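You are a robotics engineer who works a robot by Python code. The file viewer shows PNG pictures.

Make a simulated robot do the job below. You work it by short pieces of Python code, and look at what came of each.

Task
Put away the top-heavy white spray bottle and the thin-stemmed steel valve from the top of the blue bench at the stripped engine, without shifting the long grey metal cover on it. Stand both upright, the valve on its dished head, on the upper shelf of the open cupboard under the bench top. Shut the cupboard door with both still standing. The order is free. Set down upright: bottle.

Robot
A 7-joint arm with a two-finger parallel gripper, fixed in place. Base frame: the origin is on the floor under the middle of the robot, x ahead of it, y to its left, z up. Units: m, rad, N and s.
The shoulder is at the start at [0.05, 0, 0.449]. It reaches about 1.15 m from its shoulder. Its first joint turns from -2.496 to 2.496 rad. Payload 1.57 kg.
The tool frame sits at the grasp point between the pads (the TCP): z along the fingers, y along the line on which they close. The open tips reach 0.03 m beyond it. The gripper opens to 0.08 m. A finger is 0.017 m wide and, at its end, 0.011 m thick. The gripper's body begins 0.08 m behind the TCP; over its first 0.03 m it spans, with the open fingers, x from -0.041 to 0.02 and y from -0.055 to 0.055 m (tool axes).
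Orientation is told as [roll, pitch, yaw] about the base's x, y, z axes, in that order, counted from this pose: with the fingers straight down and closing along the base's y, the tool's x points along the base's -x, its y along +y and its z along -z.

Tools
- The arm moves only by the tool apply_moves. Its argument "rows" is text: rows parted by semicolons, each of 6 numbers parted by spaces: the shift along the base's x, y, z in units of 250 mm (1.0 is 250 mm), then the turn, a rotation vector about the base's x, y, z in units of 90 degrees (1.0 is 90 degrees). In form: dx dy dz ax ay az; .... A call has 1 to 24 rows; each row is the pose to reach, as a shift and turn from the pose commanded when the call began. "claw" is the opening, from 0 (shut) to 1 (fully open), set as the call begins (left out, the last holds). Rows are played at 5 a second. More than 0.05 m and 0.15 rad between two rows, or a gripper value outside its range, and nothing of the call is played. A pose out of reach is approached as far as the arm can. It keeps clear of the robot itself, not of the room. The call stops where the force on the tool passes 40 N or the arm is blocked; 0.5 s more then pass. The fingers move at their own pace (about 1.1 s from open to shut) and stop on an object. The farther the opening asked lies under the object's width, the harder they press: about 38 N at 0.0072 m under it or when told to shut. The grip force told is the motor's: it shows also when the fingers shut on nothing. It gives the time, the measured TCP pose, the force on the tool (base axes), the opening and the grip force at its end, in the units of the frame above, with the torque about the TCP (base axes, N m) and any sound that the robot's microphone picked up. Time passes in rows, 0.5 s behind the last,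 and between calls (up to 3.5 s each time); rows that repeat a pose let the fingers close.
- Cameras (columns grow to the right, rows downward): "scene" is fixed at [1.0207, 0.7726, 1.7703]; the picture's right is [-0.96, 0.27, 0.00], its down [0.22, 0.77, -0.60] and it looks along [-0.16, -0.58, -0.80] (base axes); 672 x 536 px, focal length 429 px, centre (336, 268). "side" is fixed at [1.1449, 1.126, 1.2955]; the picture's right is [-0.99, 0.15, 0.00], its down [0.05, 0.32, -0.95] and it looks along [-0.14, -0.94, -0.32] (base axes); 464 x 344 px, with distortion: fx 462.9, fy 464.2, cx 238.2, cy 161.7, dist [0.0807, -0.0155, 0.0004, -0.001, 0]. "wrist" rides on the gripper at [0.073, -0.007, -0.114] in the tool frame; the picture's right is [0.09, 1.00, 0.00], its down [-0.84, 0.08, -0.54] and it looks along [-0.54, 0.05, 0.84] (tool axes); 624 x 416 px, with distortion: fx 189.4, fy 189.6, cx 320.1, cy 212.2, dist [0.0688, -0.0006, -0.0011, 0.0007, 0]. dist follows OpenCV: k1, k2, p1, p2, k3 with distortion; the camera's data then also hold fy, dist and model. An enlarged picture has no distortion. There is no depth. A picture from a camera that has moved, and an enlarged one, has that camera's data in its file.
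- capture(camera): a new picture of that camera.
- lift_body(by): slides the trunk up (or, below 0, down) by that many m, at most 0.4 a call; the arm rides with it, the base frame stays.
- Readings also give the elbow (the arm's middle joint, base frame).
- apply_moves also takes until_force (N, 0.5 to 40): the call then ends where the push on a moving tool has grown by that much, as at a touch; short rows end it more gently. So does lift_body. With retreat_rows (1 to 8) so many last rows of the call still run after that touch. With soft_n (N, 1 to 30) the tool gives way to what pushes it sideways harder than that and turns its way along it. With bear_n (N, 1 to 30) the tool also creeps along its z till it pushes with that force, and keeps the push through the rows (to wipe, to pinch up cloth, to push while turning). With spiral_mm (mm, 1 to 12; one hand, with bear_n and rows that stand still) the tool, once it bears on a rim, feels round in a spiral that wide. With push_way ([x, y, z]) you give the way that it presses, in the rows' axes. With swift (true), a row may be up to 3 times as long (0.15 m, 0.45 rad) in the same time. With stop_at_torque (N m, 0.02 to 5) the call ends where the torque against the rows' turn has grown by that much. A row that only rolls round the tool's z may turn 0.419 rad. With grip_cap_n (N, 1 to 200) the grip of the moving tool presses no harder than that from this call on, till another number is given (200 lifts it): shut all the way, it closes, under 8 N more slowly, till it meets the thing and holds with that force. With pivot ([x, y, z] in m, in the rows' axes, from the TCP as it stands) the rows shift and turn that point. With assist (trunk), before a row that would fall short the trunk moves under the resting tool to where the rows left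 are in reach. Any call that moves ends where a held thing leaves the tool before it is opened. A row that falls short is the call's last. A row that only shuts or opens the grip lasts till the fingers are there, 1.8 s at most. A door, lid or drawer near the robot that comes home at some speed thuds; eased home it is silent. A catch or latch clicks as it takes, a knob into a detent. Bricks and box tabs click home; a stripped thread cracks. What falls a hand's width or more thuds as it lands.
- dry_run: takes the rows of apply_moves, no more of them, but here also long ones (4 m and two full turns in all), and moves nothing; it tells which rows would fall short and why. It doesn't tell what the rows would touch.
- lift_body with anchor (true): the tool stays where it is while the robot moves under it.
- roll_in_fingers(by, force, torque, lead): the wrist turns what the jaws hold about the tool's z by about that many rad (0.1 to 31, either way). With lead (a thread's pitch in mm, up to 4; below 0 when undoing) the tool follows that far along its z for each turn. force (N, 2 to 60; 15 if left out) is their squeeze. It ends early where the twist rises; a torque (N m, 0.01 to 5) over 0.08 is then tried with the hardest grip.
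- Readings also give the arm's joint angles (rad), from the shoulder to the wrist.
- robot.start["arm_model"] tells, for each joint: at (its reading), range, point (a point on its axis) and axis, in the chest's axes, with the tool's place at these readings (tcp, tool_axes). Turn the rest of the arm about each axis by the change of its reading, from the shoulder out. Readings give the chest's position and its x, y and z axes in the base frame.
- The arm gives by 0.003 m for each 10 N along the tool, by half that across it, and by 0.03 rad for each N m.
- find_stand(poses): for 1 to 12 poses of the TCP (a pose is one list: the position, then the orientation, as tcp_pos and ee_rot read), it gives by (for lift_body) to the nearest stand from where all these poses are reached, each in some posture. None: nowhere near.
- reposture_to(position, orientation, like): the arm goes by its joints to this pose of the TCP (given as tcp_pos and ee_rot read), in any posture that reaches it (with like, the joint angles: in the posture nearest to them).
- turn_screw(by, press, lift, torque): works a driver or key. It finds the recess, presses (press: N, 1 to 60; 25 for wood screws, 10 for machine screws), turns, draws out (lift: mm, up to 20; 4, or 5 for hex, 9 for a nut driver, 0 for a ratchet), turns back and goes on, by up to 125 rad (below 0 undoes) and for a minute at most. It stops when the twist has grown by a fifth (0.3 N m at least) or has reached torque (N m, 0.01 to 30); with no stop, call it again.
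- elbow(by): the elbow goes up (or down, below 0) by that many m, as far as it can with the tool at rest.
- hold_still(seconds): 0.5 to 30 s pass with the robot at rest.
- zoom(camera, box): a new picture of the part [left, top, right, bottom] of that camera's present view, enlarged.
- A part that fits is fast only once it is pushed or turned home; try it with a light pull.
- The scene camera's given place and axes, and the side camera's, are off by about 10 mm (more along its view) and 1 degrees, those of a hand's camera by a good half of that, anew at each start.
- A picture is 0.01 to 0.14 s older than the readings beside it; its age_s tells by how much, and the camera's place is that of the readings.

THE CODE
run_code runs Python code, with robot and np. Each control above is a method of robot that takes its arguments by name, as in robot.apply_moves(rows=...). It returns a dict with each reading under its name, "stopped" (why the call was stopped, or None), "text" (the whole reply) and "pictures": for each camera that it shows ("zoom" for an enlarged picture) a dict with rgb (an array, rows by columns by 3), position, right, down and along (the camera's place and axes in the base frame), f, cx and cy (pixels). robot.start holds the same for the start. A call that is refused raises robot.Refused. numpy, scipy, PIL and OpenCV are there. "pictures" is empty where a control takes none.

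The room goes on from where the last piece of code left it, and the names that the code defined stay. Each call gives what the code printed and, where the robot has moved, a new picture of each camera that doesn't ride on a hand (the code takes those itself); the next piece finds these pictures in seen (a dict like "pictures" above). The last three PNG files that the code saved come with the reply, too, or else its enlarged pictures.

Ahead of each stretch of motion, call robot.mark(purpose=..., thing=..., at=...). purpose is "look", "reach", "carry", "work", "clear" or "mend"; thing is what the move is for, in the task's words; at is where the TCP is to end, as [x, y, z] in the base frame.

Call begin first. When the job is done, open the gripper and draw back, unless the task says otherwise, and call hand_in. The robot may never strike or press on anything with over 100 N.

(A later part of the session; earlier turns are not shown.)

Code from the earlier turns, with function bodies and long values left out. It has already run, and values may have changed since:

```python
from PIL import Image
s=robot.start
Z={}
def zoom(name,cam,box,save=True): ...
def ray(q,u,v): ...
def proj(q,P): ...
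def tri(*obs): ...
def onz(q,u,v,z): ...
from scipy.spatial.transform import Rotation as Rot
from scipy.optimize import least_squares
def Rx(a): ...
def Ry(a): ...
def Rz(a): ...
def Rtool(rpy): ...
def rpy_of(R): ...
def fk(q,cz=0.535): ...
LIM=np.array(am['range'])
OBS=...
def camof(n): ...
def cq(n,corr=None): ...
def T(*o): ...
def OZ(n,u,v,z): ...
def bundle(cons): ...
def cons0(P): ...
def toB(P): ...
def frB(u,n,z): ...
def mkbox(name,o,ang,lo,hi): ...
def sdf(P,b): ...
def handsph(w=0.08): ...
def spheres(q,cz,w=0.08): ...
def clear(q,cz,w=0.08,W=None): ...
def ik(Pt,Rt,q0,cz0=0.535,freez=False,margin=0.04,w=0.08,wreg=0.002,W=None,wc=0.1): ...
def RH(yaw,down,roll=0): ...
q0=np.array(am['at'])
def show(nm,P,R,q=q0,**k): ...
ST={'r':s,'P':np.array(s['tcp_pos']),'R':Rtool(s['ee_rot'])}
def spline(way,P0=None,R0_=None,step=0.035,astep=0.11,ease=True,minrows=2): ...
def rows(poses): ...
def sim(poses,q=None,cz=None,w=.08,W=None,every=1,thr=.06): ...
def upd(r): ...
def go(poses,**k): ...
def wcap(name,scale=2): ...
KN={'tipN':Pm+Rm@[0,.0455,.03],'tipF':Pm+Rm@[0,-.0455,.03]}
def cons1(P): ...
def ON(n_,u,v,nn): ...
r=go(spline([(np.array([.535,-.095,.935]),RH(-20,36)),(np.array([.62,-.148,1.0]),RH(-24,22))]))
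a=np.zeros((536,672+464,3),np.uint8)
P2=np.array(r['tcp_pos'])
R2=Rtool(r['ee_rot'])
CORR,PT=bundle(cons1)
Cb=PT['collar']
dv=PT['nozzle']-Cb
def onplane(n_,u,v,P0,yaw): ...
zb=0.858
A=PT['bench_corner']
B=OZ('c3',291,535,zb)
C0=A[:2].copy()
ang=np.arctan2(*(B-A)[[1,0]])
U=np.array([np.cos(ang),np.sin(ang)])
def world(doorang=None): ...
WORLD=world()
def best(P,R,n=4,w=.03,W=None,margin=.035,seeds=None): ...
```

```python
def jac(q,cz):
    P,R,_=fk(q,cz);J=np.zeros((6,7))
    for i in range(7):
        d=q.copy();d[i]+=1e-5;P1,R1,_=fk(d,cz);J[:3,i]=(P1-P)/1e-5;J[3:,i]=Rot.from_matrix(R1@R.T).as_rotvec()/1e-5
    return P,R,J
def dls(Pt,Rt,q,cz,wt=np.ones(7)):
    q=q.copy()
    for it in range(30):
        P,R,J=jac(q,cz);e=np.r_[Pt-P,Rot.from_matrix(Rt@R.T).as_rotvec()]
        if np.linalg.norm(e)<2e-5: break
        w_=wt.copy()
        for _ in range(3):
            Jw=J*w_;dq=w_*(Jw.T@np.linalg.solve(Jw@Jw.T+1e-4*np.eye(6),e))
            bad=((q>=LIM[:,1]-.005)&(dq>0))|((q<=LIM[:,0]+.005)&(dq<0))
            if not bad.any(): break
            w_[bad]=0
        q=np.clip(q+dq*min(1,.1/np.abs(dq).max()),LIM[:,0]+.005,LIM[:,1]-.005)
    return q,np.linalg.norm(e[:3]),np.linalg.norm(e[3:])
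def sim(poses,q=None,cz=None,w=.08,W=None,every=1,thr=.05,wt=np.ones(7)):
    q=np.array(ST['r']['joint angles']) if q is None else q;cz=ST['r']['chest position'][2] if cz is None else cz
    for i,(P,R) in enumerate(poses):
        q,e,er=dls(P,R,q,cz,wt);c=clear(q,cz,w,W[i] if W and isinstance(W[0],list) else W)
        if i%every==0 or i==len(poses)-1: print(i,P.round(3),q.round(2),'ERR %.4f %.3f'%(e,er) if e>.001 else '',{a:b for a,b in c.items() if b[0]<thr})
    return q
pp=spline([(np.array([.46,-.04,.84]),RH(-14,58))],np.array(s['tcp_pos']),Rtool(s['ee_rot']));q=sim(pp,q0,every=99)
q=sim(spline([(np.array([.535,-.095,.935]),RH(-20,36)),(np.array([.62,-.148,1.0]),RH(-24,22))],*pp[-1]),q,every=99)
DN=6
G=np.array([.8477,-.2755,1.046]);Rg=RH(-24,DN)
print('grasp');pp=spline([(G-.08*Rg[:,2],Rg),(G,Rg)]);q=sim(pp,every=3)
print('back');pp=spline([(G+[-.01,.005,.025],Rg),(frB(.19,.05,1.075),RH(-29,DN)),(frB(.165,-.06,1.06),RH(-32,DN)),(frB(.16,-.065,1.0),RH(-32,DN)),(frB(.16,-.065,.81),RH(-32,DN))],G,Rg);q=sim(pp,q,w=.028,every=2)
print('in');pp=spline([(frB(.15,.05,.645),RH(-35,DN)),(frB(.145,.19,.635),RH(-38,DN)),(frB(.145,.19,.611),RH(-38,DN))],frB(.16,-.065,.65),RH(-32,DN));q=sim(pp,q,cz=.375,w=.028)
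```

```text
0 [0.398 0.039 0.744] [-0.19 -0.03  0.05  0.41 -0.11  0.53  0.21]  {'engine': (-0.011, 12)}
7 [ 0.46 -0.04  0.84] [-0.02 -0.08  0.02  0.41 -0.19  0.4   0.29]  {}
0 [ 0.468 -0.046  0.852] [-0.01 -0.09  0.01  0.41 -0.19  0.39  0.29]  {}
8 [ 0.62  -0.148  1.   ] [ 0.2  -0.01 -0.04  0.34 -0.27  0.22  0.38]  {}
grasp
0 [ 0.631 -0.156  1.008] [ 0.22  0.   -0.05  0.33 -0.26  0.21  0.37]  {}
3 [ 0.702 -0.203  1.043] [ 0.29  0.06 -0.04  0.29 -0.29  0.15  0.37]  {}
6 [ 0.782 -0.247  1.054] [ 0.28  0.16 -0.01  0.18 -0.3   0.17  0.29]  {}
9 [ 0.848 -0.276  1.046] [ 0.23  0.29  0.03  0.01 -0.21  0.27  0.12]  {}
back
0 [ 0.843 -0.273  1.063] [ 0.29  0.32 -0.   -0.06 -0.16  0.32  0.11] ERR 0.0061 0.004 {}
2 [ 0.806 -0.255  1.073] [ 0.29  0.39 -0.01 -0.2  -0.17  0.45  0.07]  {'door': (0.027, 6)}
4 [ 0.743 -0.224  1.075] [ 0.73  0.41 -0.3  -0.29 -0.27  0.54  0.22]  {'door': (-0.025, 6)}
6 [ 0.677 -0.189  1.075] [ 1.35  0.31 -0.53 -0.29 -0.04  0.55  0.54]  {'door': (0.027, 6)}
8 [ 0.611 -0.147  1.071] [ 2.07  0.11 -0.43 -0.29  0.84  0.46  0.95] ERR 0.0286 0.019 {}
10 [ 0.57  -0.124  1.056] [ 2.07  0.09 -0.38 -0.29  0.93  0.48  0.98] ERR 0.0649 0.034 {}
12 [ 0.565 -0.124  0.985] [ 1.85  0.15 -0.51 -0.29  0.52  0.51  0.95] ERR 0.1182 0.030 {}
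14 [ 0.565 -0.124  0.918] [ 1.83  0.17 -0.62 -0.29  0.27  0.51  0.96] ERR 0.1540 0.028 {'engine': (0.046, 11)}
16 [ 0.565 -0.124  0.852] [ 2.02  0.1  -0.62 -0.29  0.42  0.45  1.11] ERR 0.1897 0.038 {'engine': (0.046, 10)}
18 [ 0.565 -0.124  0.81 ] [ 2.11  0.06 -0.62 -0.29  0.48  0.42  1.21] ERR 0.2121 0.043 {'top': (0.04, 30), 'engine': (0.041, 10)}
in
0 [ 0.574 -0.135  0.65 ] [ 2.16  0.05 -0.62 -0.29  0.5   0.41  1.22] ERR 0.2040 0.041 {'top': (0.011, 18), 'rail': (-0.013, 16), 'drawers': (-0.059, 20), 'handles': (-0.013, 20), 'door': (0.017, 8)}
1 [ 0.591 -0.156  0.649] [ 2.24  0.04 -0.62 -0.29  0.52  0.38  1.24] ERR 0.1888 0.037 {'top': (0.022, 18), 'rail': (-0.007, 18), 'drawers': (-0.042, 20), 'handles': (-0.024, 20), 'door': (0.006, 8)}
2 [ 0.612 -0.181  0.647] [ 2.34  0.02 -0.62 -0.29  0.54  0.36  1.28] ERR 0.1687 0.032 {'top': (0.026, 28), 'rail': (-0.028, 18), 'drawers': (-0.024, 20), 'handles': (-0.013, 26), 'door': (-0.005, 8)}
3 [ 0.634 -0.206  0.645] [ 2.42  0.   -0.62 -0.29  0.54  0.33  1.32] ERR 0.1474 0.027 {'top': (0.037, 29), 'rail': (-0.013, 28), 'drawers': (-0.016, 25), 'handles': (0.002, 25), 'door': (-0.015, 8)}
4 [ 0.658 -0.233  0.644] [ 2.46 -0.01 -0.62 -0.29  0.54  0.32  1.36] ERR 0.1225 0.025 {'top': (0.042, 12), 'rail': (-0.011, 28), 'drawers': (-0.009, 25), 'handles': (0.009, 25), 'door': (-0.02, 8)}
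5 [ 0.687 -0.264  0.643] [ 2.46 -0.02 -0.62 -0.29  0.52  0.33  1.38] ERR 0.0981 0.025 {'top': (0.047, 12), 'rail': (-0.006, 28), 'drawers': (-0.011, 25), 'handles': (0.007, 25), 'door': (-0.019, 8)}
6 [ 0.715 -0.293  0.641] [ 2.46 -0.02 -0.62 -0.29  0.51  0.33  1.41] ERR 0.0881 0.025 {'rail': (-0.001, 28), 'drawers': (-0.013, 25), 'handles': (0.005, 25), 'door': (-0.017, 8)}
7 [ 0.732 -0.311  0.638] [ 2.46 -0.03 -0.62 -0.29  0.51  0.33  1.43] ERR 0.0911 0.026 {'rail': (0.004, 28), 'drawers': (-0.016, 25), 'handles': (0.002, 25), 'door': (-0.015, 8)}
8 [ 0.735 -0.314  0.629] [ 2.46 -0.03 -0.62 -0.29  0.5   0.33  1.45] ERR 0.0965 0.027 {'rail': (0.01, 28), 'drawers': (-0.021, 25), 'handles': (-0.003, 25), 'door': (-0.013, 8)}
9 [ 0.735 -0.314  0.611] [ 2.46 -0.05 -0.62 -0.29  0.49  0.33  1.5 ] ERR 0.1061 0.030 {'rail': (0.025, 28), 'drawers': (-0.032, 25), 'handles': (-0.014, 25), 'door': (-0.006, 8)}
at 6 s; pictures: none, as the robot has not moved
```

```python
for DN in (2,):
    Rg=RH(-24,DN);cz=.573
    print('grasp');pp=spline([(G-.08*Rg[:,2],Rg),(G,Rg)],ST['P']+[0,0,.038],ST['R']);q=sim(pp,cz=cz,every=3)
    print('back');pp=spline([(G+[-.005,.002,.02],Rg),(frB(.19,.05,1.07),RH(-29,DN)),(frB(.165,-.06,1.06),RH(-32,DN)),(frB(.16,-.065,1.0),RH(-32,DN)),(frB(.16,-.065,.85),RH(-32,DN))],G,Rg);q=sim(pp,q,cz=cz,w=.028,every=1)
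    print('in');pp=spline([(frB(.15,.05,.645),RH(-35,DN)),(frB(.145,.19,.635),RH(-38,DN)),(frB(.145,.19,.611),RH(-38,DN))],frB(.16,-.065,.65),RH(-32,DN));q=sim(pp,q,cz=.375,w=.028)
```

```text
grasp
0 [ 0.633 -0.157  1.04 ] [ 0.23 -0.   -0.05  0.34 -0.26  0.19  0.38]  {}
3 [ 0.715 -0.21   1.047] [ 0.39  0.06 -0.11  0.34 -0.26  0.06  0.47]  {}
6 [ 0.807 -0.259  1.048] [ 0.44  0.16 -0.1   0.23 -0.28  0.08  0.45]  {}
8 [ 0.848 -0.276  1.046] [ 0.41  0.22 -0.07  0.15 -0.28  0.12  0.37]  {}
back
0 [ 0.844 -0.274  1.064] [ 0.38  0.23 -0.05  0.13 -0.25  0.14  0.31]  {}
1 [ 0.832 -0.269  1.067] [ 0.39  0.21 -0.06  0.15 -0.26  0.13  0.34]  {}
2 [ 0.807 -0.257  1.068] [ 0.42  0.17 -0.09  0.2  -0.3   0.11  0.44]  {}
3 [ 0.774 -0.24   1.069] [ 0.46  0.13 -0.13  0.25 -0.3   0.08  0.53]  {}
4 [ 0.737 -0.221  1.07 ] [ 0.48  0.08 -0.17  0.29 -0.29  0.07  0.6 ]  {}
5 [ 0.7   -0.202  1.07 ] [ 0.48  0.04 -0.2   0.33 -0.26  0.06  0.65]  {}
6 [ 0.667 -0.183  1.07 ] [ 0.45  0.   -0.22  0.37 -0.24  0.05  0.68]  {}
7 [ 0.632 -0.161  1.069] [ 0.42 -0.03 -0.25  0.4  -0.21  0.05  0.7 ]  {}
8 [ 0.597 -0.138  1.066] [ 0.36 -0.07 -0.28  0.42 -0.18  0.06  0.73]  {}
9 [ 0.574 -0.124  1.061] [ 0.32 -0.09 -0.31  0.44 -0.16  0.06  0.75]  {}
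10 [ 0.567 -0.124  1.04 ] [ 0.29 -0.1  -0.34  0.47 -0.14  0.04  0.78]  {}
11 [ 0.565 -0.124  0.998] [ 0.23 -0.1  -0.4   0.51 -0.09  0.    0.84]  {'engine': (0.044, 12)}
12 [ 0.565 -0.124  0.964] [ 0.17 -0.1  -0.46  0.54 -0.03 -0.03  0.9 ]  {'engine': (0.04, 12)}
13 [ 0.565 -0.124  0.929] [ 0.09 -0.09 -0.52  0.57  0.03 -0.05  0.96]  {'engine': (0.04, 12)}
14 [ 0.565 -0.124  0.894] [-0.   -0.07 -0.58  0.6   0.11 -0.08  1.02]  {'top': (0.043, 13), 'engine': (0.038, 11)}
15 [ 0.565 -0.124  0.866] [-0.08 -0.05 -0.62  0.63  0.18 -0.1   1.05]  {'top': (0.031, 13), 'engine': (0.037, 11)}
16 [ 0.565 -0.124  0.85 ] [-0.12 -0.04 -0.58  0.64  0.46 -0.11  0.75]  {'top': (0.03, 13), 'engine': (0.038, 11)}
in
0 [ 0.574 -0.135  0.65 ] [-0.06 -0.03 -0.57  0.63  0.45 -0.12  0.74]  {'engine': (0.035, 11)}
1 [ 0.591 -0.156  0.649] [ 0.04 -0.02 -0.55  0.61  0.43 -0.13  0.73]  {'engine': (0.036, 11)}
2 [ 0.612 -0.181  0.647] [ 0.17 -0.   -0.53  0.59  0.41 -0.14  0.72]  {'engine': (0.033, 10)}
3 [ 0.634 -0.206  0.645] [ 0.28  0.01 -0.52  0.56  0.4  -0.14  0.71]  {'engine': (0.029, 9)}
4 [ 0.658 -0.233  0.644] [ 0.41  0.03 -0.52  0.53  0.39 -0.14  0.69]  {'engine': (0.021, 9)}
5 [ 0.687 -0.264  0.643] [ 0.55  0.05 -0.52  0.48  0.41 -0.12  0.67]  {'wallR': (0.038, 18), 'engine': (0.018, 8), 'door': (0.045, 19)}
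6 [ 0.715 -0.293  0.641] [ 0.7   0.07 -0.55  0.43  0.45 -0.1   0.65]  {'wallR': (0.037, 19), 'engine': (0.017, 8), 'door': (0.043, 12)}
7 [ 0.732 -0.311  0.638] [ 0.81  0.08 -0.58  0.39  0.51 -0.08  0.63]  {'wallR': (0.037, 19), 'engine': (0.025, 8), 'door': (0.038, 12)}
8 [ 0.735 -0.314  0.629] [ 0.83  0.08 -0.6   0.39  0.54 -0.08  0.63]  {'wallR': (0.037, 19), 'engine': (0.025, 8), 'door': (0.037, 12)}
9 [ 0.735 -0.314  0.611] [ 0.83  0.09 -0.62  0.39  0.58 -0.09  0.64]  {'wallR': (0.037, 19), 'engine': (0.022, 8), 'door': (0.037, 12)}
at 6 s; pictures: none, as the robot has not moved
```

```python
DN=2
Rg=RH(-21,DN);cz=.573
print('grasp');pp=spline([(G-.08*Rg[:,2],Rg),(G,Rg)],ST['P']+[0,0,.038],ST['R']);q=sim(pp,cz=cz,every=3)
print('back');pp=spline([(G+[-.005,.002,.02],Rg),(frB(.19,.05,1.07),RH(-18,DN)),(frB(.17,-.065,1.055),RH(-15,DN)),(frB(.165,-.07,1.0),RH(-15,DN)),(frB(.165,-.07,.85),RH(-17,DN))],G,Rg);q=sim(pp,q,cz=cz,w=.028,every=1)
print('in');pp=spline([(frB(.16,-.03,.648),RH(-30,DN)),(frB(.15,.05,.645),RH(-37,DN)),(frB(.145,.19,.635),RH(-38,DN)),(frB(.145,.19,.611),RH(-38,DN))],frB(.165,-.07,.65),RH(-17,DN));q=sim(pp,q,cz=.375,w=.028)
```

```text
grasp
0 [ 0.631 -0.157  1.04 ] [ 0.23 -0.   -0.05  0.34 -0.26  0.19  0.37]  {}
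3 [ 0.702 -0.208  1.047] [ 0.33  0.05 -0.05  0.35 -0.29  0.06  0.38]  {}
6 [ 0.782 -0.251  1.049] [ 0.33  0.13 -0.01  0.27 -0.32  0.05  0.34]  {}
9 [ 0.848 -0.276  1.046] [ 0.19  0.22  0.07  0.15 -0.29  0.11  0.16]  {}
back
0 [ 0.844 -0.274  1.064] [ 0.17  0.23  0.08  0.13 -0.26  0.13  0.11]  {}
1 [ 0.832 -0.269  1.067] [ 0.18  0.21  0.08  0.15 -0.29  0.12  0.15]  {}
2 [ 0.807 -0.257  1.068] [ 0.21  0.17  0.05  0.21 -0.35  0.09  0.24]  {}
3 [ 0.774 -0.241  1.069] [ 0.26  0.13  0.03  0.26 -0.37  0.07  0.32]  {}
4 [ 0.737 -0.222  1.07 ] [ 0.29  0.08  0.    0.31 -0.37  0.04  0.36]  {}
5 [ 0.7   -0.202  1.07 ] [ 0.3   0.04 -0.01  0.35 -0.36  0.03  0.38]  {}
6 [ 0.667 -0.183  1.07 ] [ 0.3   0.01 -0.02  0.39 -0.35  0.02  0.39]  {}
7 [ 0.634 -0.16   1.069] [ 0.28 -0.03 -0.03  0.42 -0.34  0.01  0.4 ]  {}
8 [ 0.6   -0.135  1.065] [ 0.26 -0.07 -0.04  0.45 -0.33  0.    0.41]  {}
9 [ 0.576 -0.118  1.058] [ 0.24 -0.09 -0.05  0.48 -0.32 -0.01  0.42]  {}
10 [ 0.567 -0.117  1.039] [ 0.24 -0.1  -0.07  0.5  -0.31 -0.03  0.43]  {}
11 [ 0.565 -0.117  0.998] [ 0.25 -0.11 -0.1   0.54 -0.27 -0.08  0.46]  {}
12 [ 0.565 -0.117  0.964] [ 0.24 -0.11 -0.15  0.57 -0.23 -0.12  0.49]  {}
13 [ 0.565 -0.117  0.929] [ 0.2  -0.11 -0.2   0.6  -0.16 -0.16  0.52]  {}
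14 [ 0.565 -0.117  0.894] [ 0.15 -0.1  -0.26  0.63 -0.07 -0.2   0.55]  {'top': (0.044, 13)}
15 [ 0.565 -0.117  0.866] [ 0.14 -0.09 -0.04  0.64  0.2  -0.23 -0.07] ERR 0.0066 0.001 {'top': (0.03, 13)}
16 [ 0.565 -0.117  0.85 ] [ 0.13 -0.08 -0.05  0.64  0.22 -0.24 -0.06] ERR 0.0168 0.004 {'top': (0.022, 13)}
in
0 [ 0.568 -0.122  0.65 ] [ 0.07 -0.07 -0.08  0.64  0.36 -0.25 -0.1 ] ERR 0.0129 0.003 {}
1 [ 0.577 -0.133  0.649] [ 0.01 -0.06 -0.13  0.64  0.55 -0.25 -0.13]  {}
2 [ 0.591 -0.15   0.648] [ 0.01 -0.03 -0.18  0.62  0.69 -0.24 -0.13]  {}
3 [ 0.61  -0.175  0.647] [ 0.07 -0.01 -0.21  0.6   0.76 -0.23 -0.14]  {'engine': (0.049, 11)}
4 [ 0.632 -0.203  0.645] [ 0.15  0.02 -0.22  0.57  0.79 -0.22 -0.16]  {'engine': (0.045, 10)}
5 [ 0.656 -0.231  0.644] [ 0.23  0.04 -0.21  0.54  0.74 -0.22 -0.17]  {}
6 [ 0.686 -0.263  0.643] [ 0.32  0.07 -0.19  0.51  0.7  -0.21 -0.18]  {'wallR': (0.04, 18), 'door': (0.046, 19)}
7 [ 0.714 -0.292  0.641] [ 0.39  0.1  -0.18  0.47  0.68 -0.2  -0.21]  {'wallR': (0.037, 19), 'door': (0.045, 12)}
8 [ 0.732 -0.311  0.638] [ 0.43  0.13 -0.18  0.45  0.68 -0.19 -0.22]  {'wallR': (0.037, 19), 'door': (0.038, 12)}
9 [ 0.735 -0.314  0.629] [ 0.42  0.13 -0.18  0.45  0.66 -0.19 -0.22]  {'wallR': (0.037, 19), 'door': (0.037, 12)}
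10 [ 0.735 -0.314  0.611] [ 0.41  0.14 -0.17  0.46  0.63 -0.21 -0.19]  {'wallR': (0.037, 19), 'door': (0.037, 12)}
at 6 s; pictures: none, as the robot has not moved
```

```python
def lift(by,**k):
    c0=ST['r']['chest position'][2];r=robot.lift_body(by=by,**k);upd(r)
    if not k.get('anchor'): ST['P']=ST['P']+[0,0,r['chest position'][2]-c0]
    print('stopped',r['stopped'],'cmd',ST['P'].round(4));return r
robot.mark(purpose='reach',thing='white spray bottle',at=G.tolist())
lift(0.038)
r=go(spline([(G-.13*Rg[:,2],RH(-21,4)),(G-.075*Rg[:,2],Rg)]),claw=0.6)
wcap('w3');zoom('w3a','wrist',[240,110,410,270]);zoom('c8','scene',[270,75,380,165])
```

```text
time_s: 6.6
tcp_pos: [0.6212, -0.1498, 1.0381]
ee_rot: [-0.005, -1.183, -0.407]
force: [-0.3, 0.1, 0.5]
ft_torque: [0.01, 0.04, 0.01]
width: 0.0797
grasp_force: 0.0
joint angles: [0.204, -0.007, -0.038, 0.335, -0.262, 0.223, 0.358]
elbow: [0.1715, -0.0064, 1.0987]
trunk travel left (down, up): [-0.207, 0.003]
chest position: [0.0014, 0.0007, 0.5725]
chest axes: [[1.0, 0.0, -0.0007], [0.0, 1.0, -0.0008], [0.0007, 0.0008, 1.0]]
stopped None cmd [ 0.62   -0.148   1.0375]
time_s: 8.4
tcp_pos: [0.7785, -0.2481, 1.0485]
ee_rot: [-0.02, -1.53, -0.345]
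force: [-0.6, 0.3, 0.3]
ft_torque: [0.02, 0.02, -0.01]
width: 0.0483
grasp_force: 0.0
joint angles: [0.33, 0.126, -0.014, 0.272, -0.302, 0.051, 0.326]
elbow: [0.3095, -0.0815, 1.0401]
joints allow a turn about the tool's z of: [3.491, -3.665]
trunk travel left (down, up): [-0.207, 0.003]
chest position: [0.0009, 0.0002, 0.5708]
chest axes: [[1.0, 0.0, -0.0018], [0.0, 1.0, -0.0002], [0.0018, 0.0002, 1.0]]
stopped None cmd [ 0.7777 -0.2486  1.0486] [ 0.    -1.536 -0.367]
{}
w3a (414, 624, 3) 497.9 299.7 262.8
c8 (536, 672, 3) 2556.4 401.5 1149.4
at 8 s; pictures: scene, side, w3.png, w3a.png, c8.png
```

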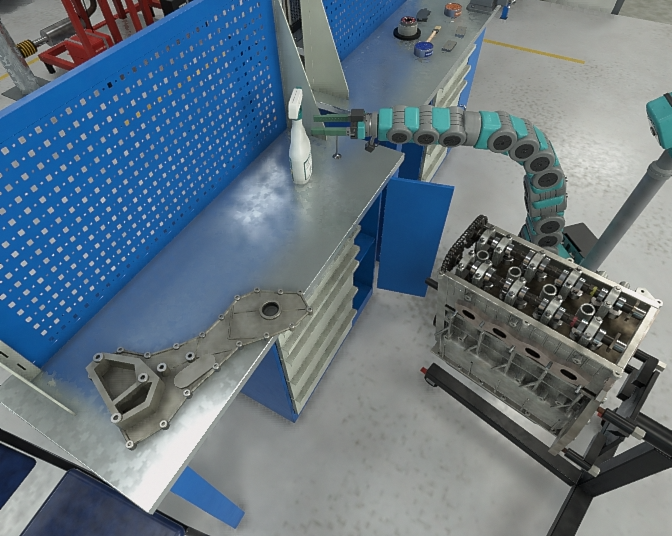

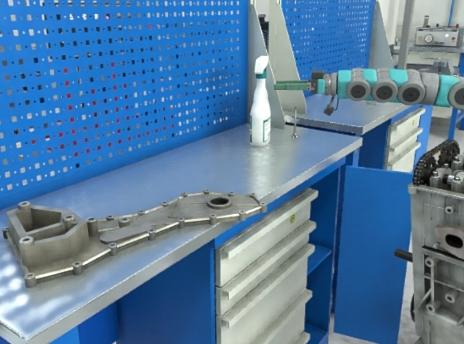

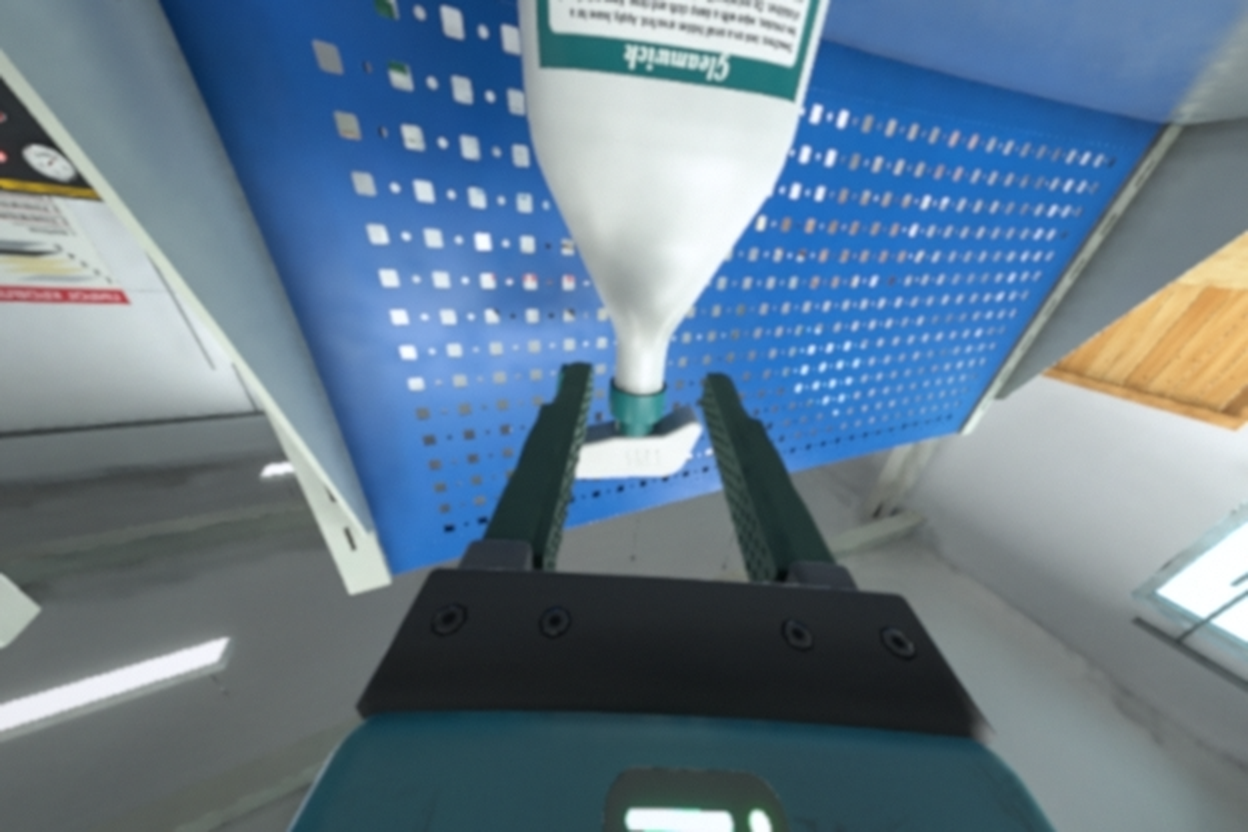

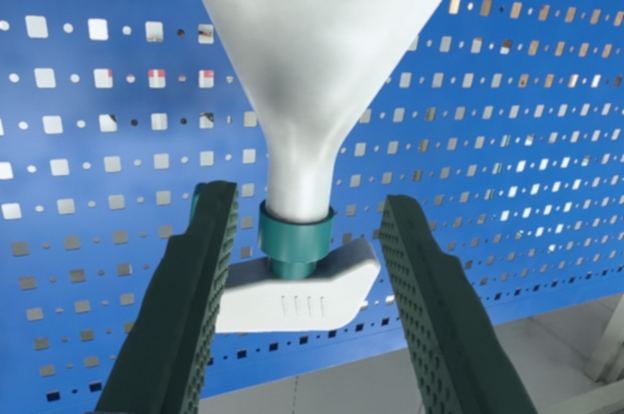

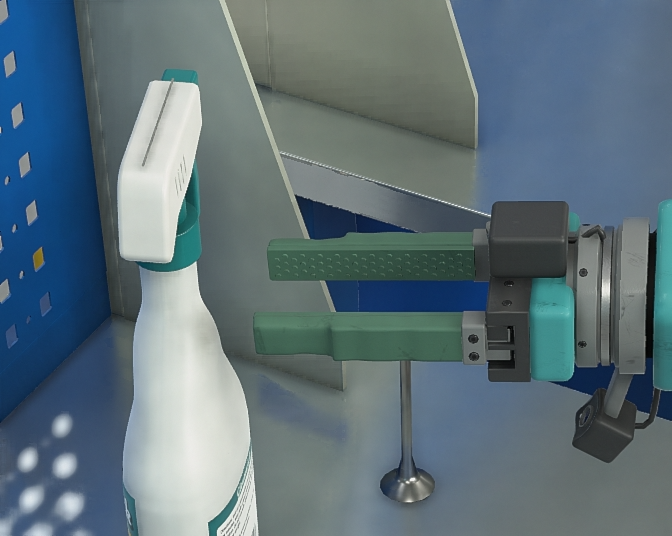

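```python
P3=np.array(r['tcp_pos']);R3=Rtool(r['ee_rot'])
print(proj(cq('w3a'),Cb),proj(cq('w3a'),[*Cb[:2],1.0657]),proj(cq('c8'),[*Cb[:2],1.05]))
print('finger mid',proj(cq('w3a'),P3+R3@[.0085,0,.028]),[proj(cq('w3a'),P3+R3@[.0085,y,.028]) for y in(-.024,.024)])
OBS['collar']=[('w2b',312,224),('w3a',295,229)]
OBS['collarlow']=[('w2b',313,200.5),('w3a',297,210)]
OBS['neckS']=[('c8',169,280)];OBS['neckD']=[('sb',219.5,105)]
OBS['tipN3']=[('c8',254,333)];OBS['tipF3']=[('c8',269,260)]
KN['tipN3']=P3+R3@[0,.0297,.03];KN['tipF3']=P3+R3@[0,-.0297,.03]
def cons2(P):
    r=cons1(P)
    for k in('collarlow','neckS','neckD'): r+=list((P[k]-P['collar'])[:2]/.0003)
    r+=list((P['valve_top']-P['valve_base'])[:2]/.0003)
    return r
import io,contextlib
with contextlib.redirect_stdout(io.StringIO()) as f: CORR,PT=bundle(cons2)
print('\n'.join(l for l in f.getvalue().split('\n') if l[:3] in('col','nec','tip','val','she',"{'s")))
Cb=PT['collar']
for nm,uv in dict(nL=(268,165),nR=(333,172),nL2=(265,135),nR2=(339,148)).items(): print(nm,onplane('w3a',*uv,Cb,-21))
print('trig',onplane('w2b',209,170,Cb,-23))
```

```text
[294.94824295 226.64059393] [296.73752996 207.31193997] [173.14889626 285.70713704]
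finger mid [306.15481698 191.36417102] [array([231.69285893, 185.35090337]), array([379.60329281, 197.29559367])]
valve_top [ 0.7171 -0.3306  0.9593] [('z0', [-0.5, 1.4]), ('s0', [0.5, -0.4]), ('w2a', [-0.9, 0.5])]
valve_base [ 0.7171 -0.3306  0.8586] [('z0', [-0.4, 0.4]), ('s0', [0.5, 0.5]), ('w2a', [-0.2, 0.5])]
shelf_fc [ 0.5679 -0.3045  0.4254] [('c5', [-0.1, -0.3]), ('s1', [-0.9, -0.1]), ('wa', [-1.1, 0.6]), ('w1a', [1.8, -3.0])]
tipN [4.824e-01 6.000e-04 8.146e-01] [('c6', [-0.2, 0.1])]
tipF [ 0.4617 -0.0876  0.8144] [('c6', [-0.1, 0.0])]
tipN2 [ 0.6627 -0.1196  0.9885] [('c7', [-0.1, 0.1]), ('s7', [0.0, -0.1])]
tipF2 [ 0.6267 -0.2029  0.988 ] [('c7', [-0.1, 0.1]), ('s7', [0.0, -0.2])]
collar [ 0.8472 -0.2761  1.0749] [('w2b', [-0.1, 0.5]), ('w3a', [-0.0, -0.8])]
collarlow [ 0.8472 -0.2762  1.0659] [('w2b', [0.5, 0.2]), ('w3a', [-0.4, -0.2])]
neckS [ 0.8473 -0.2762  1.0525] [('c8', [0.3, -0.0])]
neckD [ 0.8472 -0.2761  1.0552] [('sb', [-0.1, -0.0])]
tipN3 [ 0.8171 -0.2311  1.0473] [('c8', [-0.0, 0.0])]
tipF3 [ 0.7961 -0.2862  1.0467] [('c8', [0.0, -0.1])]
{'scene': array([ 0.0055,  0.001 , -0.0088,  0.0012, -0.0149,  0.0088]), 'side': array([ 0.003 ,  0.0017, -0.0075, -0.0058,  0.0055,  0.002 ]), 'wrist': array([-0.0016, -0.004 , -0.0074, -0.0065, -0.0025,  0.0015])}
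nL (np.float64(-0.0135), np.float64(1.0469))
nR (np.float64(0.0136), np.float64(1.0475))
nL2 (np.float64(-0.0154), np.float64(1.0345))
nR2 (np.float64(0.0147), np.float64(1.0372))
trig (np.float64(-0.0383), np.float64(1.0577))
at 8 s; pictures: none, as the robot has not moved
```

```python
G=np.array([.8462,-.2773,1.046])
robot.mark(purpose='reach',thing='white spray bottle',at=G.tolist())
r=go(spline([(G,Rg)],step=.022))
print('offset',Rg.T@(np.array(r['tcp_pos'])-[.8468,-.277,1.046]))
if not r['stopped'] and np.linalg.norm(np.array(r['tcp_pos'])-[.8468,-.277,1.046])<.004:
    r=go([(G,Rg)],claw=0,grip_cap_n=30)
zoom('w4a','wrist',[200,60,450,300]);zoom('c9','scene',[265,80,385,195]);zoom('s9','side',[225,50,325,155])
```

```text
time_s: 10.5
tcp_pos: [0.8461, -0.279, 1.0482]
ee_rot: [-0.013, -1.533, -0.353]
force: [0.0, -0.2, -0.4]
ft_torque: [0.03, 0.0, -0.03]
width: 0.0483
grasp_force: 0.0
joint angles: [0.185, 0.222, 0.08, 0.147, -0.253, 0.117, 0.115]
elbow: [0.3874, -0.1127, 0.9969]
joints allow a turn about the tool's z of: [3.142, -3.142]
trunk travel left (down, up): [-0.207, 0.003]
chest position: [0.0012, 0.0001, 0.5708]
chest axes: [[1.0, 0.0, -0.0023], [0.0, 1.0, 0.0], [0.0023, 0.0, 1.0]]
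stopped None cmd [ 0.8462 -0.2773  1.046 ] [-0.    -1.536 -0.367]
{}
offset [-2.20086650e-03 -2.11801842e-03 -1.35878100e-05]
time_s: 12.0
tcp_pos: [0.8469, -0.2779, 1.0477]
ee_rot: [-0.108, -1.533, -0.255]
force: [1.5, 2.3, 0.7]
mean force: [0.15, 0.68, 0.6]
ft_torque: [0.04, 0.0, -0.05]
width: 0.0308
grasp_force: 30.0
joint angles: [0.187, 0.222, 0.079, 0.148, -0.257, 0.113, 0.12]
elbow: [0.3874, -0.1127, 0.9969]
joints allow a turn about the tool's z of: [3.142, -3.142]
trunk travel left (down, up): [-0.207, 0.003]
chest position: [0.0013, 0.0003, 0.5708]
chest axes: [[1.0, 0.0002, -0.0024], [-0.0002, 1.0, -0.0003], [0.0024, 0.0003, 1.0]]
stopped None cmd [ 0.8462 -0.2773  1.046 ] [-0.    -1.536 -0.367]
{}
w4a (414, 624, 3) 337.2 304.1 259.5
c9 (536, 672, 3) 2000.7 387.3 876.2
s9 (348, 464, 3) 1545.0 109.3 370.1
at 12 s; pictures: scene, side, w4a.png, c9.png, s9.png
```

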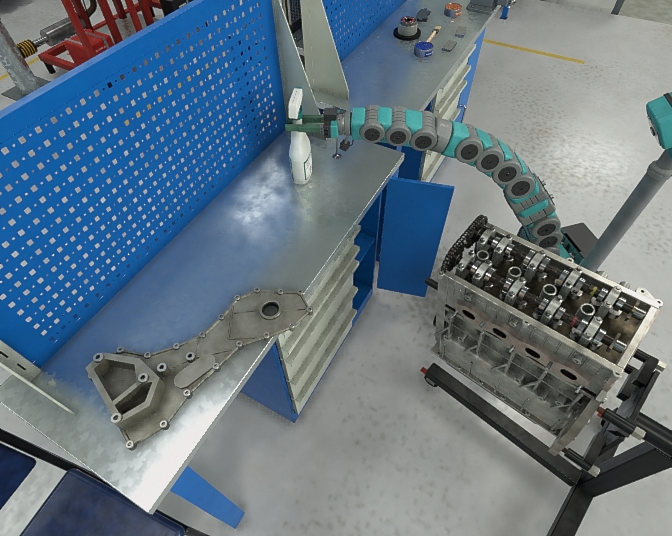

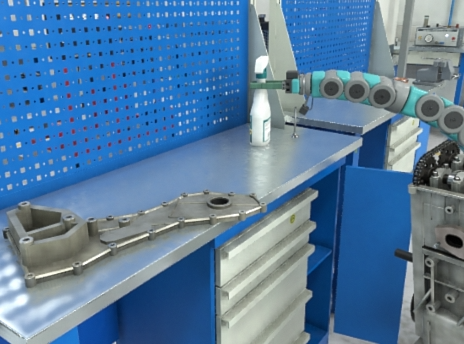

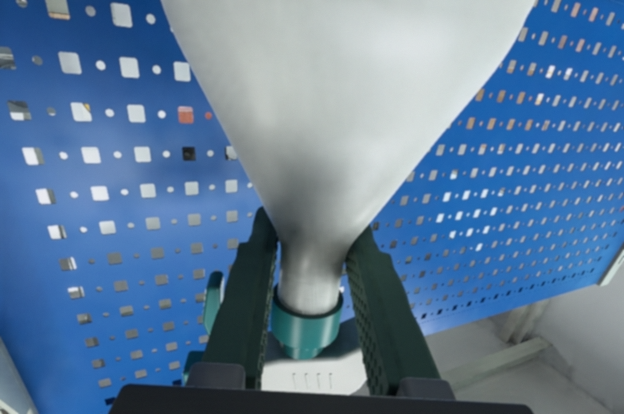

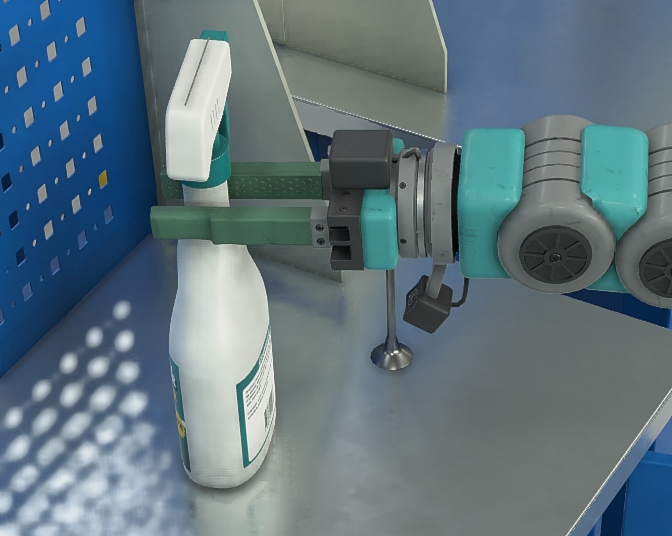

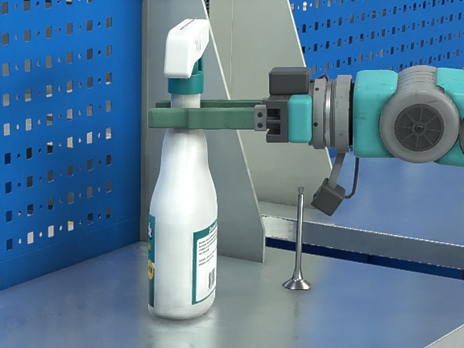

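```python
PG=np.array(r['tcp_pos']);RG=Rtool(r['ee_rot'])
PL=frB(.14,.195,.614)
robot.mark(purpose='carry',thing='white spray bottle',at=PL.tolist())
pp=spline([(G+[-.003,.001,.014],Rg)],step=.008,ease=False)
pp+=spline([(G+[-.02,.01,.024],Rg),(frB(.19,.05,1.072),RH(-18,DN)),(frB(.17,-.06,1.062),RH(-15,DN)),(frB(.165,-.072,1.0),RH(-16,DN))],*pp[-1],step=.028)
print(len(pp));sim(pp,w=.03,every=4)
r=go(pp)
zoom('w5a','wrist',[200,60,450,300]);zoom('c10','scene',[340,90,520,234]);zoom('s10','side',[300,60,464,190])
```

```text
17
0 [ 0.845 -0.277  1.053] [ 0.19  0.22  0.08  0.14 -0.26  0.12  0.13]  {}
4 [ 0.791 -0.249  1.071] [ 0.25  0.15  0.03  0.23 -0.34  0.09  0.28]  {}
8 [ 0.691 -0.197  1.072] [ 0.3   0.03 -0.01  0.36 -0.33  0.03  0.36]  {}
12 [ 0.589 -0.129  1.066] [ 0.24 -0.08 -0.03  0.46 -0.31  0.01  0.38]  {}
16 [ 0.563 -0.115  1.   ] [ 0.24 -0.11 -0.12  0.54 -0.23 -0.07  0.45]  {}
time_s: 17.5
tcp_pos: [0.5642, -0.1166, 1.0003]
ee_rot: [-0.02, -1.533, -0.254]
force: [-0.2, -0.5, -7.5]
ft_torque: [-0.03, -0.03, 0.02]
width: 0.0305
grasp_force: 30.6
joint angles: [-0.169, -0.141, 0.457, 0.531, -2.279, 0.293, 1.463]
elbow: [0.1032, -0.1568, 0.9979]
joints allow a turn about the tool's z of: [1.745, -2.269]
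trunk travel left (down, up): [-0.207, 0.003]
chest position: [0.0, 0.0007, 0.571]
chest axes: [[1.0, 0.0, -0.0008], [0.0, 1.0, 0.0], [0.0008, 0.0, 1.0]]
stopped None cmd [ 0.5631 -0.1154  1.    ] [-0.    -1.536 -0.279]
{}
w5a (414, 624, 3) 337.2 304.1 259.5
c10 (536, 672, 3) 1597.8 -13.9 662.6
s10 (348, 464, 3) 1247.6 -150.4 271.9
at 18 s; pictures: scene, side, w5a.png, c10.png, s10.png
```

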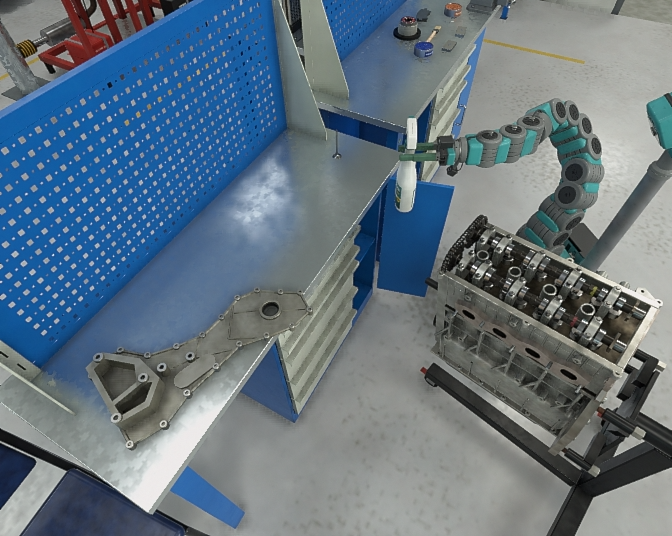

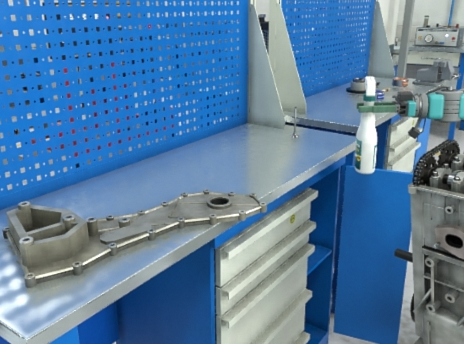

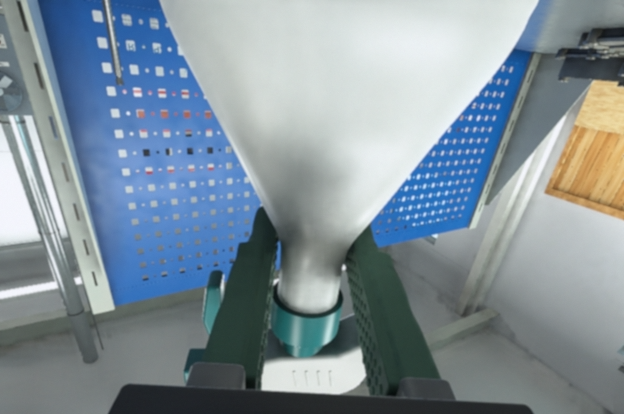

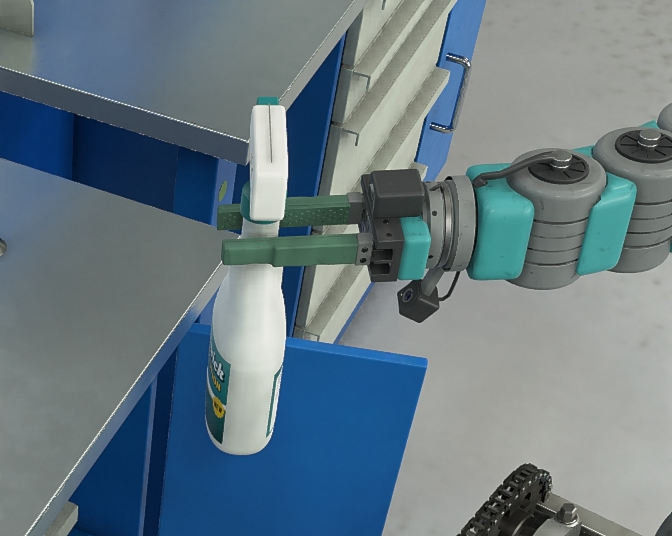

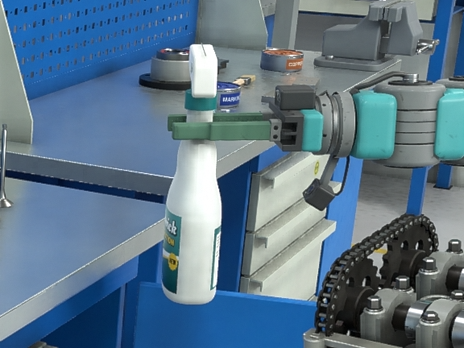

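```python
def planin(q,yaws,zlow=.86,show_=True):
    print('down');pp=spline([(frB(.165,-.07,zlow),RH(yaws[0],DN))]);q=sim(pp,q,w=.03,every=2)
    cz=.571-(zlow-.66)
    print('in',cz);pp=spline([(frB(.16,-.03,.65),RH(yaws[1],DN)),(frB(.15,.05,.645),RH(yaws[2],DN)),(frB(.145,.19,.635),RH(yaws[3],DN)),(frB(.145,.19,.614),RH(yaws[3],DN))],frB(.165,-.07,.66),RH(yaws[0],DN));q=sim(pp,q,cz=cz,w=.03)
    return q
qn=np.array(r['joint angles'])
planin(qn,(-28,-32,-37,-38))
# self-motion manifolds
def manifold(P,R,q,cz,w=.03,W=None):
    out=[]
    for sg in(1,-1):
        qq,e,_=dls(P,R,np.array(q,float),cz);prev=None
        for i in range(14):
            J=jac(qq,cz)[2];n=np.linalg.svd(J)[2][-1]
            n=n*sg*np.sign(n[2]) if prev is None else n*np.sign(n@prev)
            prev=n;q2=qq+n*.25
            if (q2<LIM[:,0]).any() or (q2>LIM[:,1]).any(): break
            qq,e,_=dls(P,R,q2,cz);c=clear(qq,cz,w,W);out.append((sg*(i+1),qq.round(2),fk(qq,cz)[2][8].round(3),{a:b for a,b in c.items() if b[0]<.045}))
    for o in sorted(out,key=lambda a:a[0]): print(*o)
print('now');manifold(ST['P'],ST['R'],qn,.571)
print('place');manifold(frB(.145,.19,.614),RH(-38,DN),[.2,.14,.1,.46,-2.4,.3,2.5],.375)
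```

```text
down
0 [ 0.563 -0.116  0.986] [-0.15 -0.14  0.48  0.55 -2.35  0.32  1.52]  {}
2 [ 0.564 -0.116  0.93 ] [-0.05 -0.12  0.54  0.6  -2.56  0.39  1.66]  {}
4 [ 0.564 -0.117  0.874] [-0.02 -0.09  0.39  0.64 -2.56  0.41  2.04]  {'top': (0.036, 13)}
5 [ 0.565 -0.117  0.86 ] [-0.06 -0.08  0.18  0.64 -2.44  0.36  2.35]  {'top': (0.034, 13), 'engine': (0.048, 12)}
in 0.371
0 [ 0.573 -0.128  0.656] [-0.05 -0.06  0.18  0.63 -2.44  0.36  2.36]  {}
1 [ 0.59  -0.149  0.65 ] [-0.03 -0.04  0.18  0.62 -2.45  0.37  2.36]  {}
2 [ 0.61  -0.175  0.647] [-0.   -0.02  0.18  0.6  -2.46  0.36  2.36]  {}
3 [ 0.63  -0.201  0.646] [ 0.03  0.01  0.18  0.58 -2.47  0.35  2.36]  {}
4 [ 0.654 -0.228  0.644] [ 0.07  0.03  0.18  0.55 -2.51  0.34  2.37]  {'door': (0.043, 9)}
5 [ 0.683 -0.26   0.643] [ 0.1   0.06  0.18  0.51 -2.55  0.31  2.38]  {'wallR': (0.041, 18), 'door': (0.017, 9)}
6 [ 0.712 -0.29   0.641] [ 0.13  0.1   0.19  0.48 -2.58  0.28  2.38]  {'wallR': (0.037, 19), 'door': (0.0, 9)}
7 [ 0.731 -0.31   0.638] [ 0.14  0.12  0.19  0.45 -2.6   0.27  2.38]  {'wallR': (0.037, 19), 'door': (-0.01, 8)}
8 [ 0.735 -0.314  0.632] [ 0.14  0.12  0.19  0.45 -2.62  0.27  2.39]  {'wallR': (0.037, 19), 'door': (-0.015, 8)}
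9 [ 0.735 -0.314  0.614] [ 0.14  0.13  0.21  0.46 -2.67  0.28  2.42]  {'wallR': (0.037, 19), 'door': (-0.021, 8)}
now
-7 [ 0.18 -0.11 -0.03  0.54 -2.78  0.07  2.86] [0.091 0.007 1.061] {}
-6 [ 0.16 -0.11 -0.01  0.54 -2.63  0.08  2.66] [ 0.089 -0.003  1.061] {}
-5 [ 0.13 -0.11  0.03  0.54 -2.49  0.09  2.46] [ 0.087 -0.016  1.061] {}
-4 [ 0.1  -0.11  0.07  0.54 -2.36  0.11  2.26] [ 0.085 -0.032  1.059] {}
-3 [ 0.05 -0.11  0.14  0.54 -2.26  0.14  2.05] [ 0.084 -0.056  1.055] {}
-2 [-0.01 -0.12  0.22  0.54 -2.21  0.18  1.84] [ 0.085 -0.087  1.045] {}
-1 [-0.09 -0.13  0.34  0.54 -2.22  0.24  1.65] [ 0.092 -0.124  1.027] {}
1 [-0.25 -0.16  0.58  0.53 -2.4   0.35  1.31] [ 0.124 -0.181  0.966] {}
place
-2 [ 0.42  0.14 -0.18  0.46 -2.5   0.21  2.95] [ 0.362 -0.051  0.751] {'wallR': (0.037, 19), 'door': (0.037, 12)}
-1 [ 0.32  0.14 -0.05  0.46 -2.55  0.24  2.77] [ 0.353 -0.078  0.759] {'wallR': (0.037, 19), 'door': (0.032, 8)}
1 [ 0.13  0.13  0.21  0.46 -2.68  0.29  2.42] [ 0.332 -0.134  0.75 ] {'wallR': (0.037, 19), 'door': (-0.023, 8)}
2 [ 0.04  0.12  0.34  0.45 -2.76  0.3   2.24] [ 0.321 -0.158  0.734] {'wallR': (0.037, 19), 'door': (-0.038, 8)}
3 [-0.06  0.11  0.47  0.44 -2.84  0.31  2.07] [ 0.312 -0.177  0.712] {'wallR': (0.037, 19), 'door': (-0.039, 8)}
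at 18 s; pictures: none, as the robot has not moved
```

```python
# bottle surface points in the tool frame
bp=[]
for z,a,b in((0,.052,.031),(.05,.053,.031),(.1,.053,.031),(.15,.028,.022),(.2,.016,.016)):
    for t in np.linspace(0,2*np.pi,16,endpoint=False): bp.append([b*np.cos(t),a*np.sin(t),z])
for x in(-.013,.013):
    for y,z in((-.06,.268),(-.06,.25),(.04,.235),(.025,.27),(-.046,.2)): bp.append([x,y,z])
BP=((np.array(bp)@Rz(np.radians(-23)).T+[.8472,-.2762,.8576])-PG)@RG
def bclear(P,R):
    X=P+BP@R.T;return {b[0]:round(float(sdf(X,b).min()),3) for b in WORLD}
def jl(qa,qb,cz,n=10,w=.03,bottle=True,pr=True):
    mt=0;mc=1
    for t in np.linspace(0,1,n+1):
        q=qa+(qb-qa)*t;P,R,_=fk(q,cz);tilt=np.degrees(np.arccos(np.clip((R@RG.T)[2,2],-1,1)))
        c=clear(q,cz,w);bc=bclear(P,R) if bottle else {'x':1}
        mt=max(mt,tilt);mc=min(mc,min(bc.values()),min(v[0] for v in c.values()))
        if pr: print(round(t,1),toB(P).round(3),'tilt %.0f'%tilt,{a:b for a,b in c.items() if b[0]<.04},{a:b for a,b in bc.items() if b<.04})
    return mt,mc
def ikj3(P,R,q,cz,j3):
    def res(x):
        Pp,Rr,_=fk(x,cz);return np.r_[(Pp-P)*10,Rot.from_matrix(Rr@R.T).as_rotvec()*3,(x[2]-j3)*.3]
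    so=least_squares(res,np.clip(q,LIM[:,0]+.01,LIM[:,1]-.01),bounds=(LIM[:,0]+.003,LIM[:,1]-.003));return so.x,np.linalg.norm(so.fun[:6])
for z in(.95,.89):
  for yw in(-16,-26):
    for j3 in(-.35,-.2,0,.2):
        qb,e=ikj3(frB(.165,-.075,z),RH(yw,DN),np.array([.1,-.1,j3,.6,.3,-.2,0]),.571,j3)
        print(z,yw,qb.round(2),round(e,3),np.round(jl(qn,qb,.571,pr=False),3))
```

```text
0.95 -16 [ 0.26 -0.12 -0.35  0.58 -0.5  -0.17  1.11] 0.0 [16.049  0.036]
0.95 -16 [ 0.21 -0.11 -0.2   0.58 -0.21 -0.13  0.57] 0.0 [19.826  0.036]
0.95 -16 [ 0.14 -0.11 -0.    0.58  0.34 -0.14 -0.31] 0.0 [22.641  0.036]
0.95 -16 [ 0.08 -0.12  0.2   0.58  0.64 -0.19 -0.94] 0.0 [2.049e+01 5.000e-03]
0.95 -26 [ 0.1  -0.1  -0.35  0.57  0.29 -0.08  0.38] 0.0 [24.181  0.036]
0.95 -26 [ 0.03 -0.1  -0.2   0.57  0.84 -0.12 -0.4 ] 0.0 [2.6394e+01 2.6000e-02]
0.95 -26 [-0.06 -0.1  -0.    0.57  0.98 -0.21 -0.86] 0.0 [ 2.2354e+01 -5.0000e-03]
0.95 -26 [-0.13 -0.11  0.2   0.58  0.92 -0.3  -1.14] 0.0 [17.49 -0.04]
0.89 -16 [ 0.12 -0.1  -0.35  0.63 -0.15 -0.21  0.79] 0.0 [23.876  0.036]
0.89 -16 [ 0.13 -0.1  -0.2   0.63  0.01 -0.2   0.37] 0.0 [24.238  0.03 ]
0.89 -16 [ 0.14 -0.1  -0.    0.63  0.23 -0.21 -0.19] 0.0 [2.312e+01 1.600e-02]
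0.89 -16 [ 0.16 -0.1   0.2   0.63  0.37 -0.24 -0.67] 0.0 [ 2.0658e+01 -5.0000e-03]
0.89 -26 [-0.03 -0.08 -0.35  0.62  0.5  -0.14  0.25] 0.0 [2.9174e+01 1.8000e-02]
0.89 -26 [-0.05 -0.08 -0.2   0.62  0.7  -0.19 -0.2 ] 0.0 [ 2.7448e+01 -1.0000e-03]
0.89 -26 [-0.06 -0.09 -0.    0.62  0.78 -0.26 -0.6 ] 0.0 [22.922 -0.036]
0.89 -26 [-0.06 -0.1   0.2   0.63  0.73 -0.33 -0.9 ] 0.0 [18.937 -0.063]
at 18 s; pictures: none, as the robot has not moved
```

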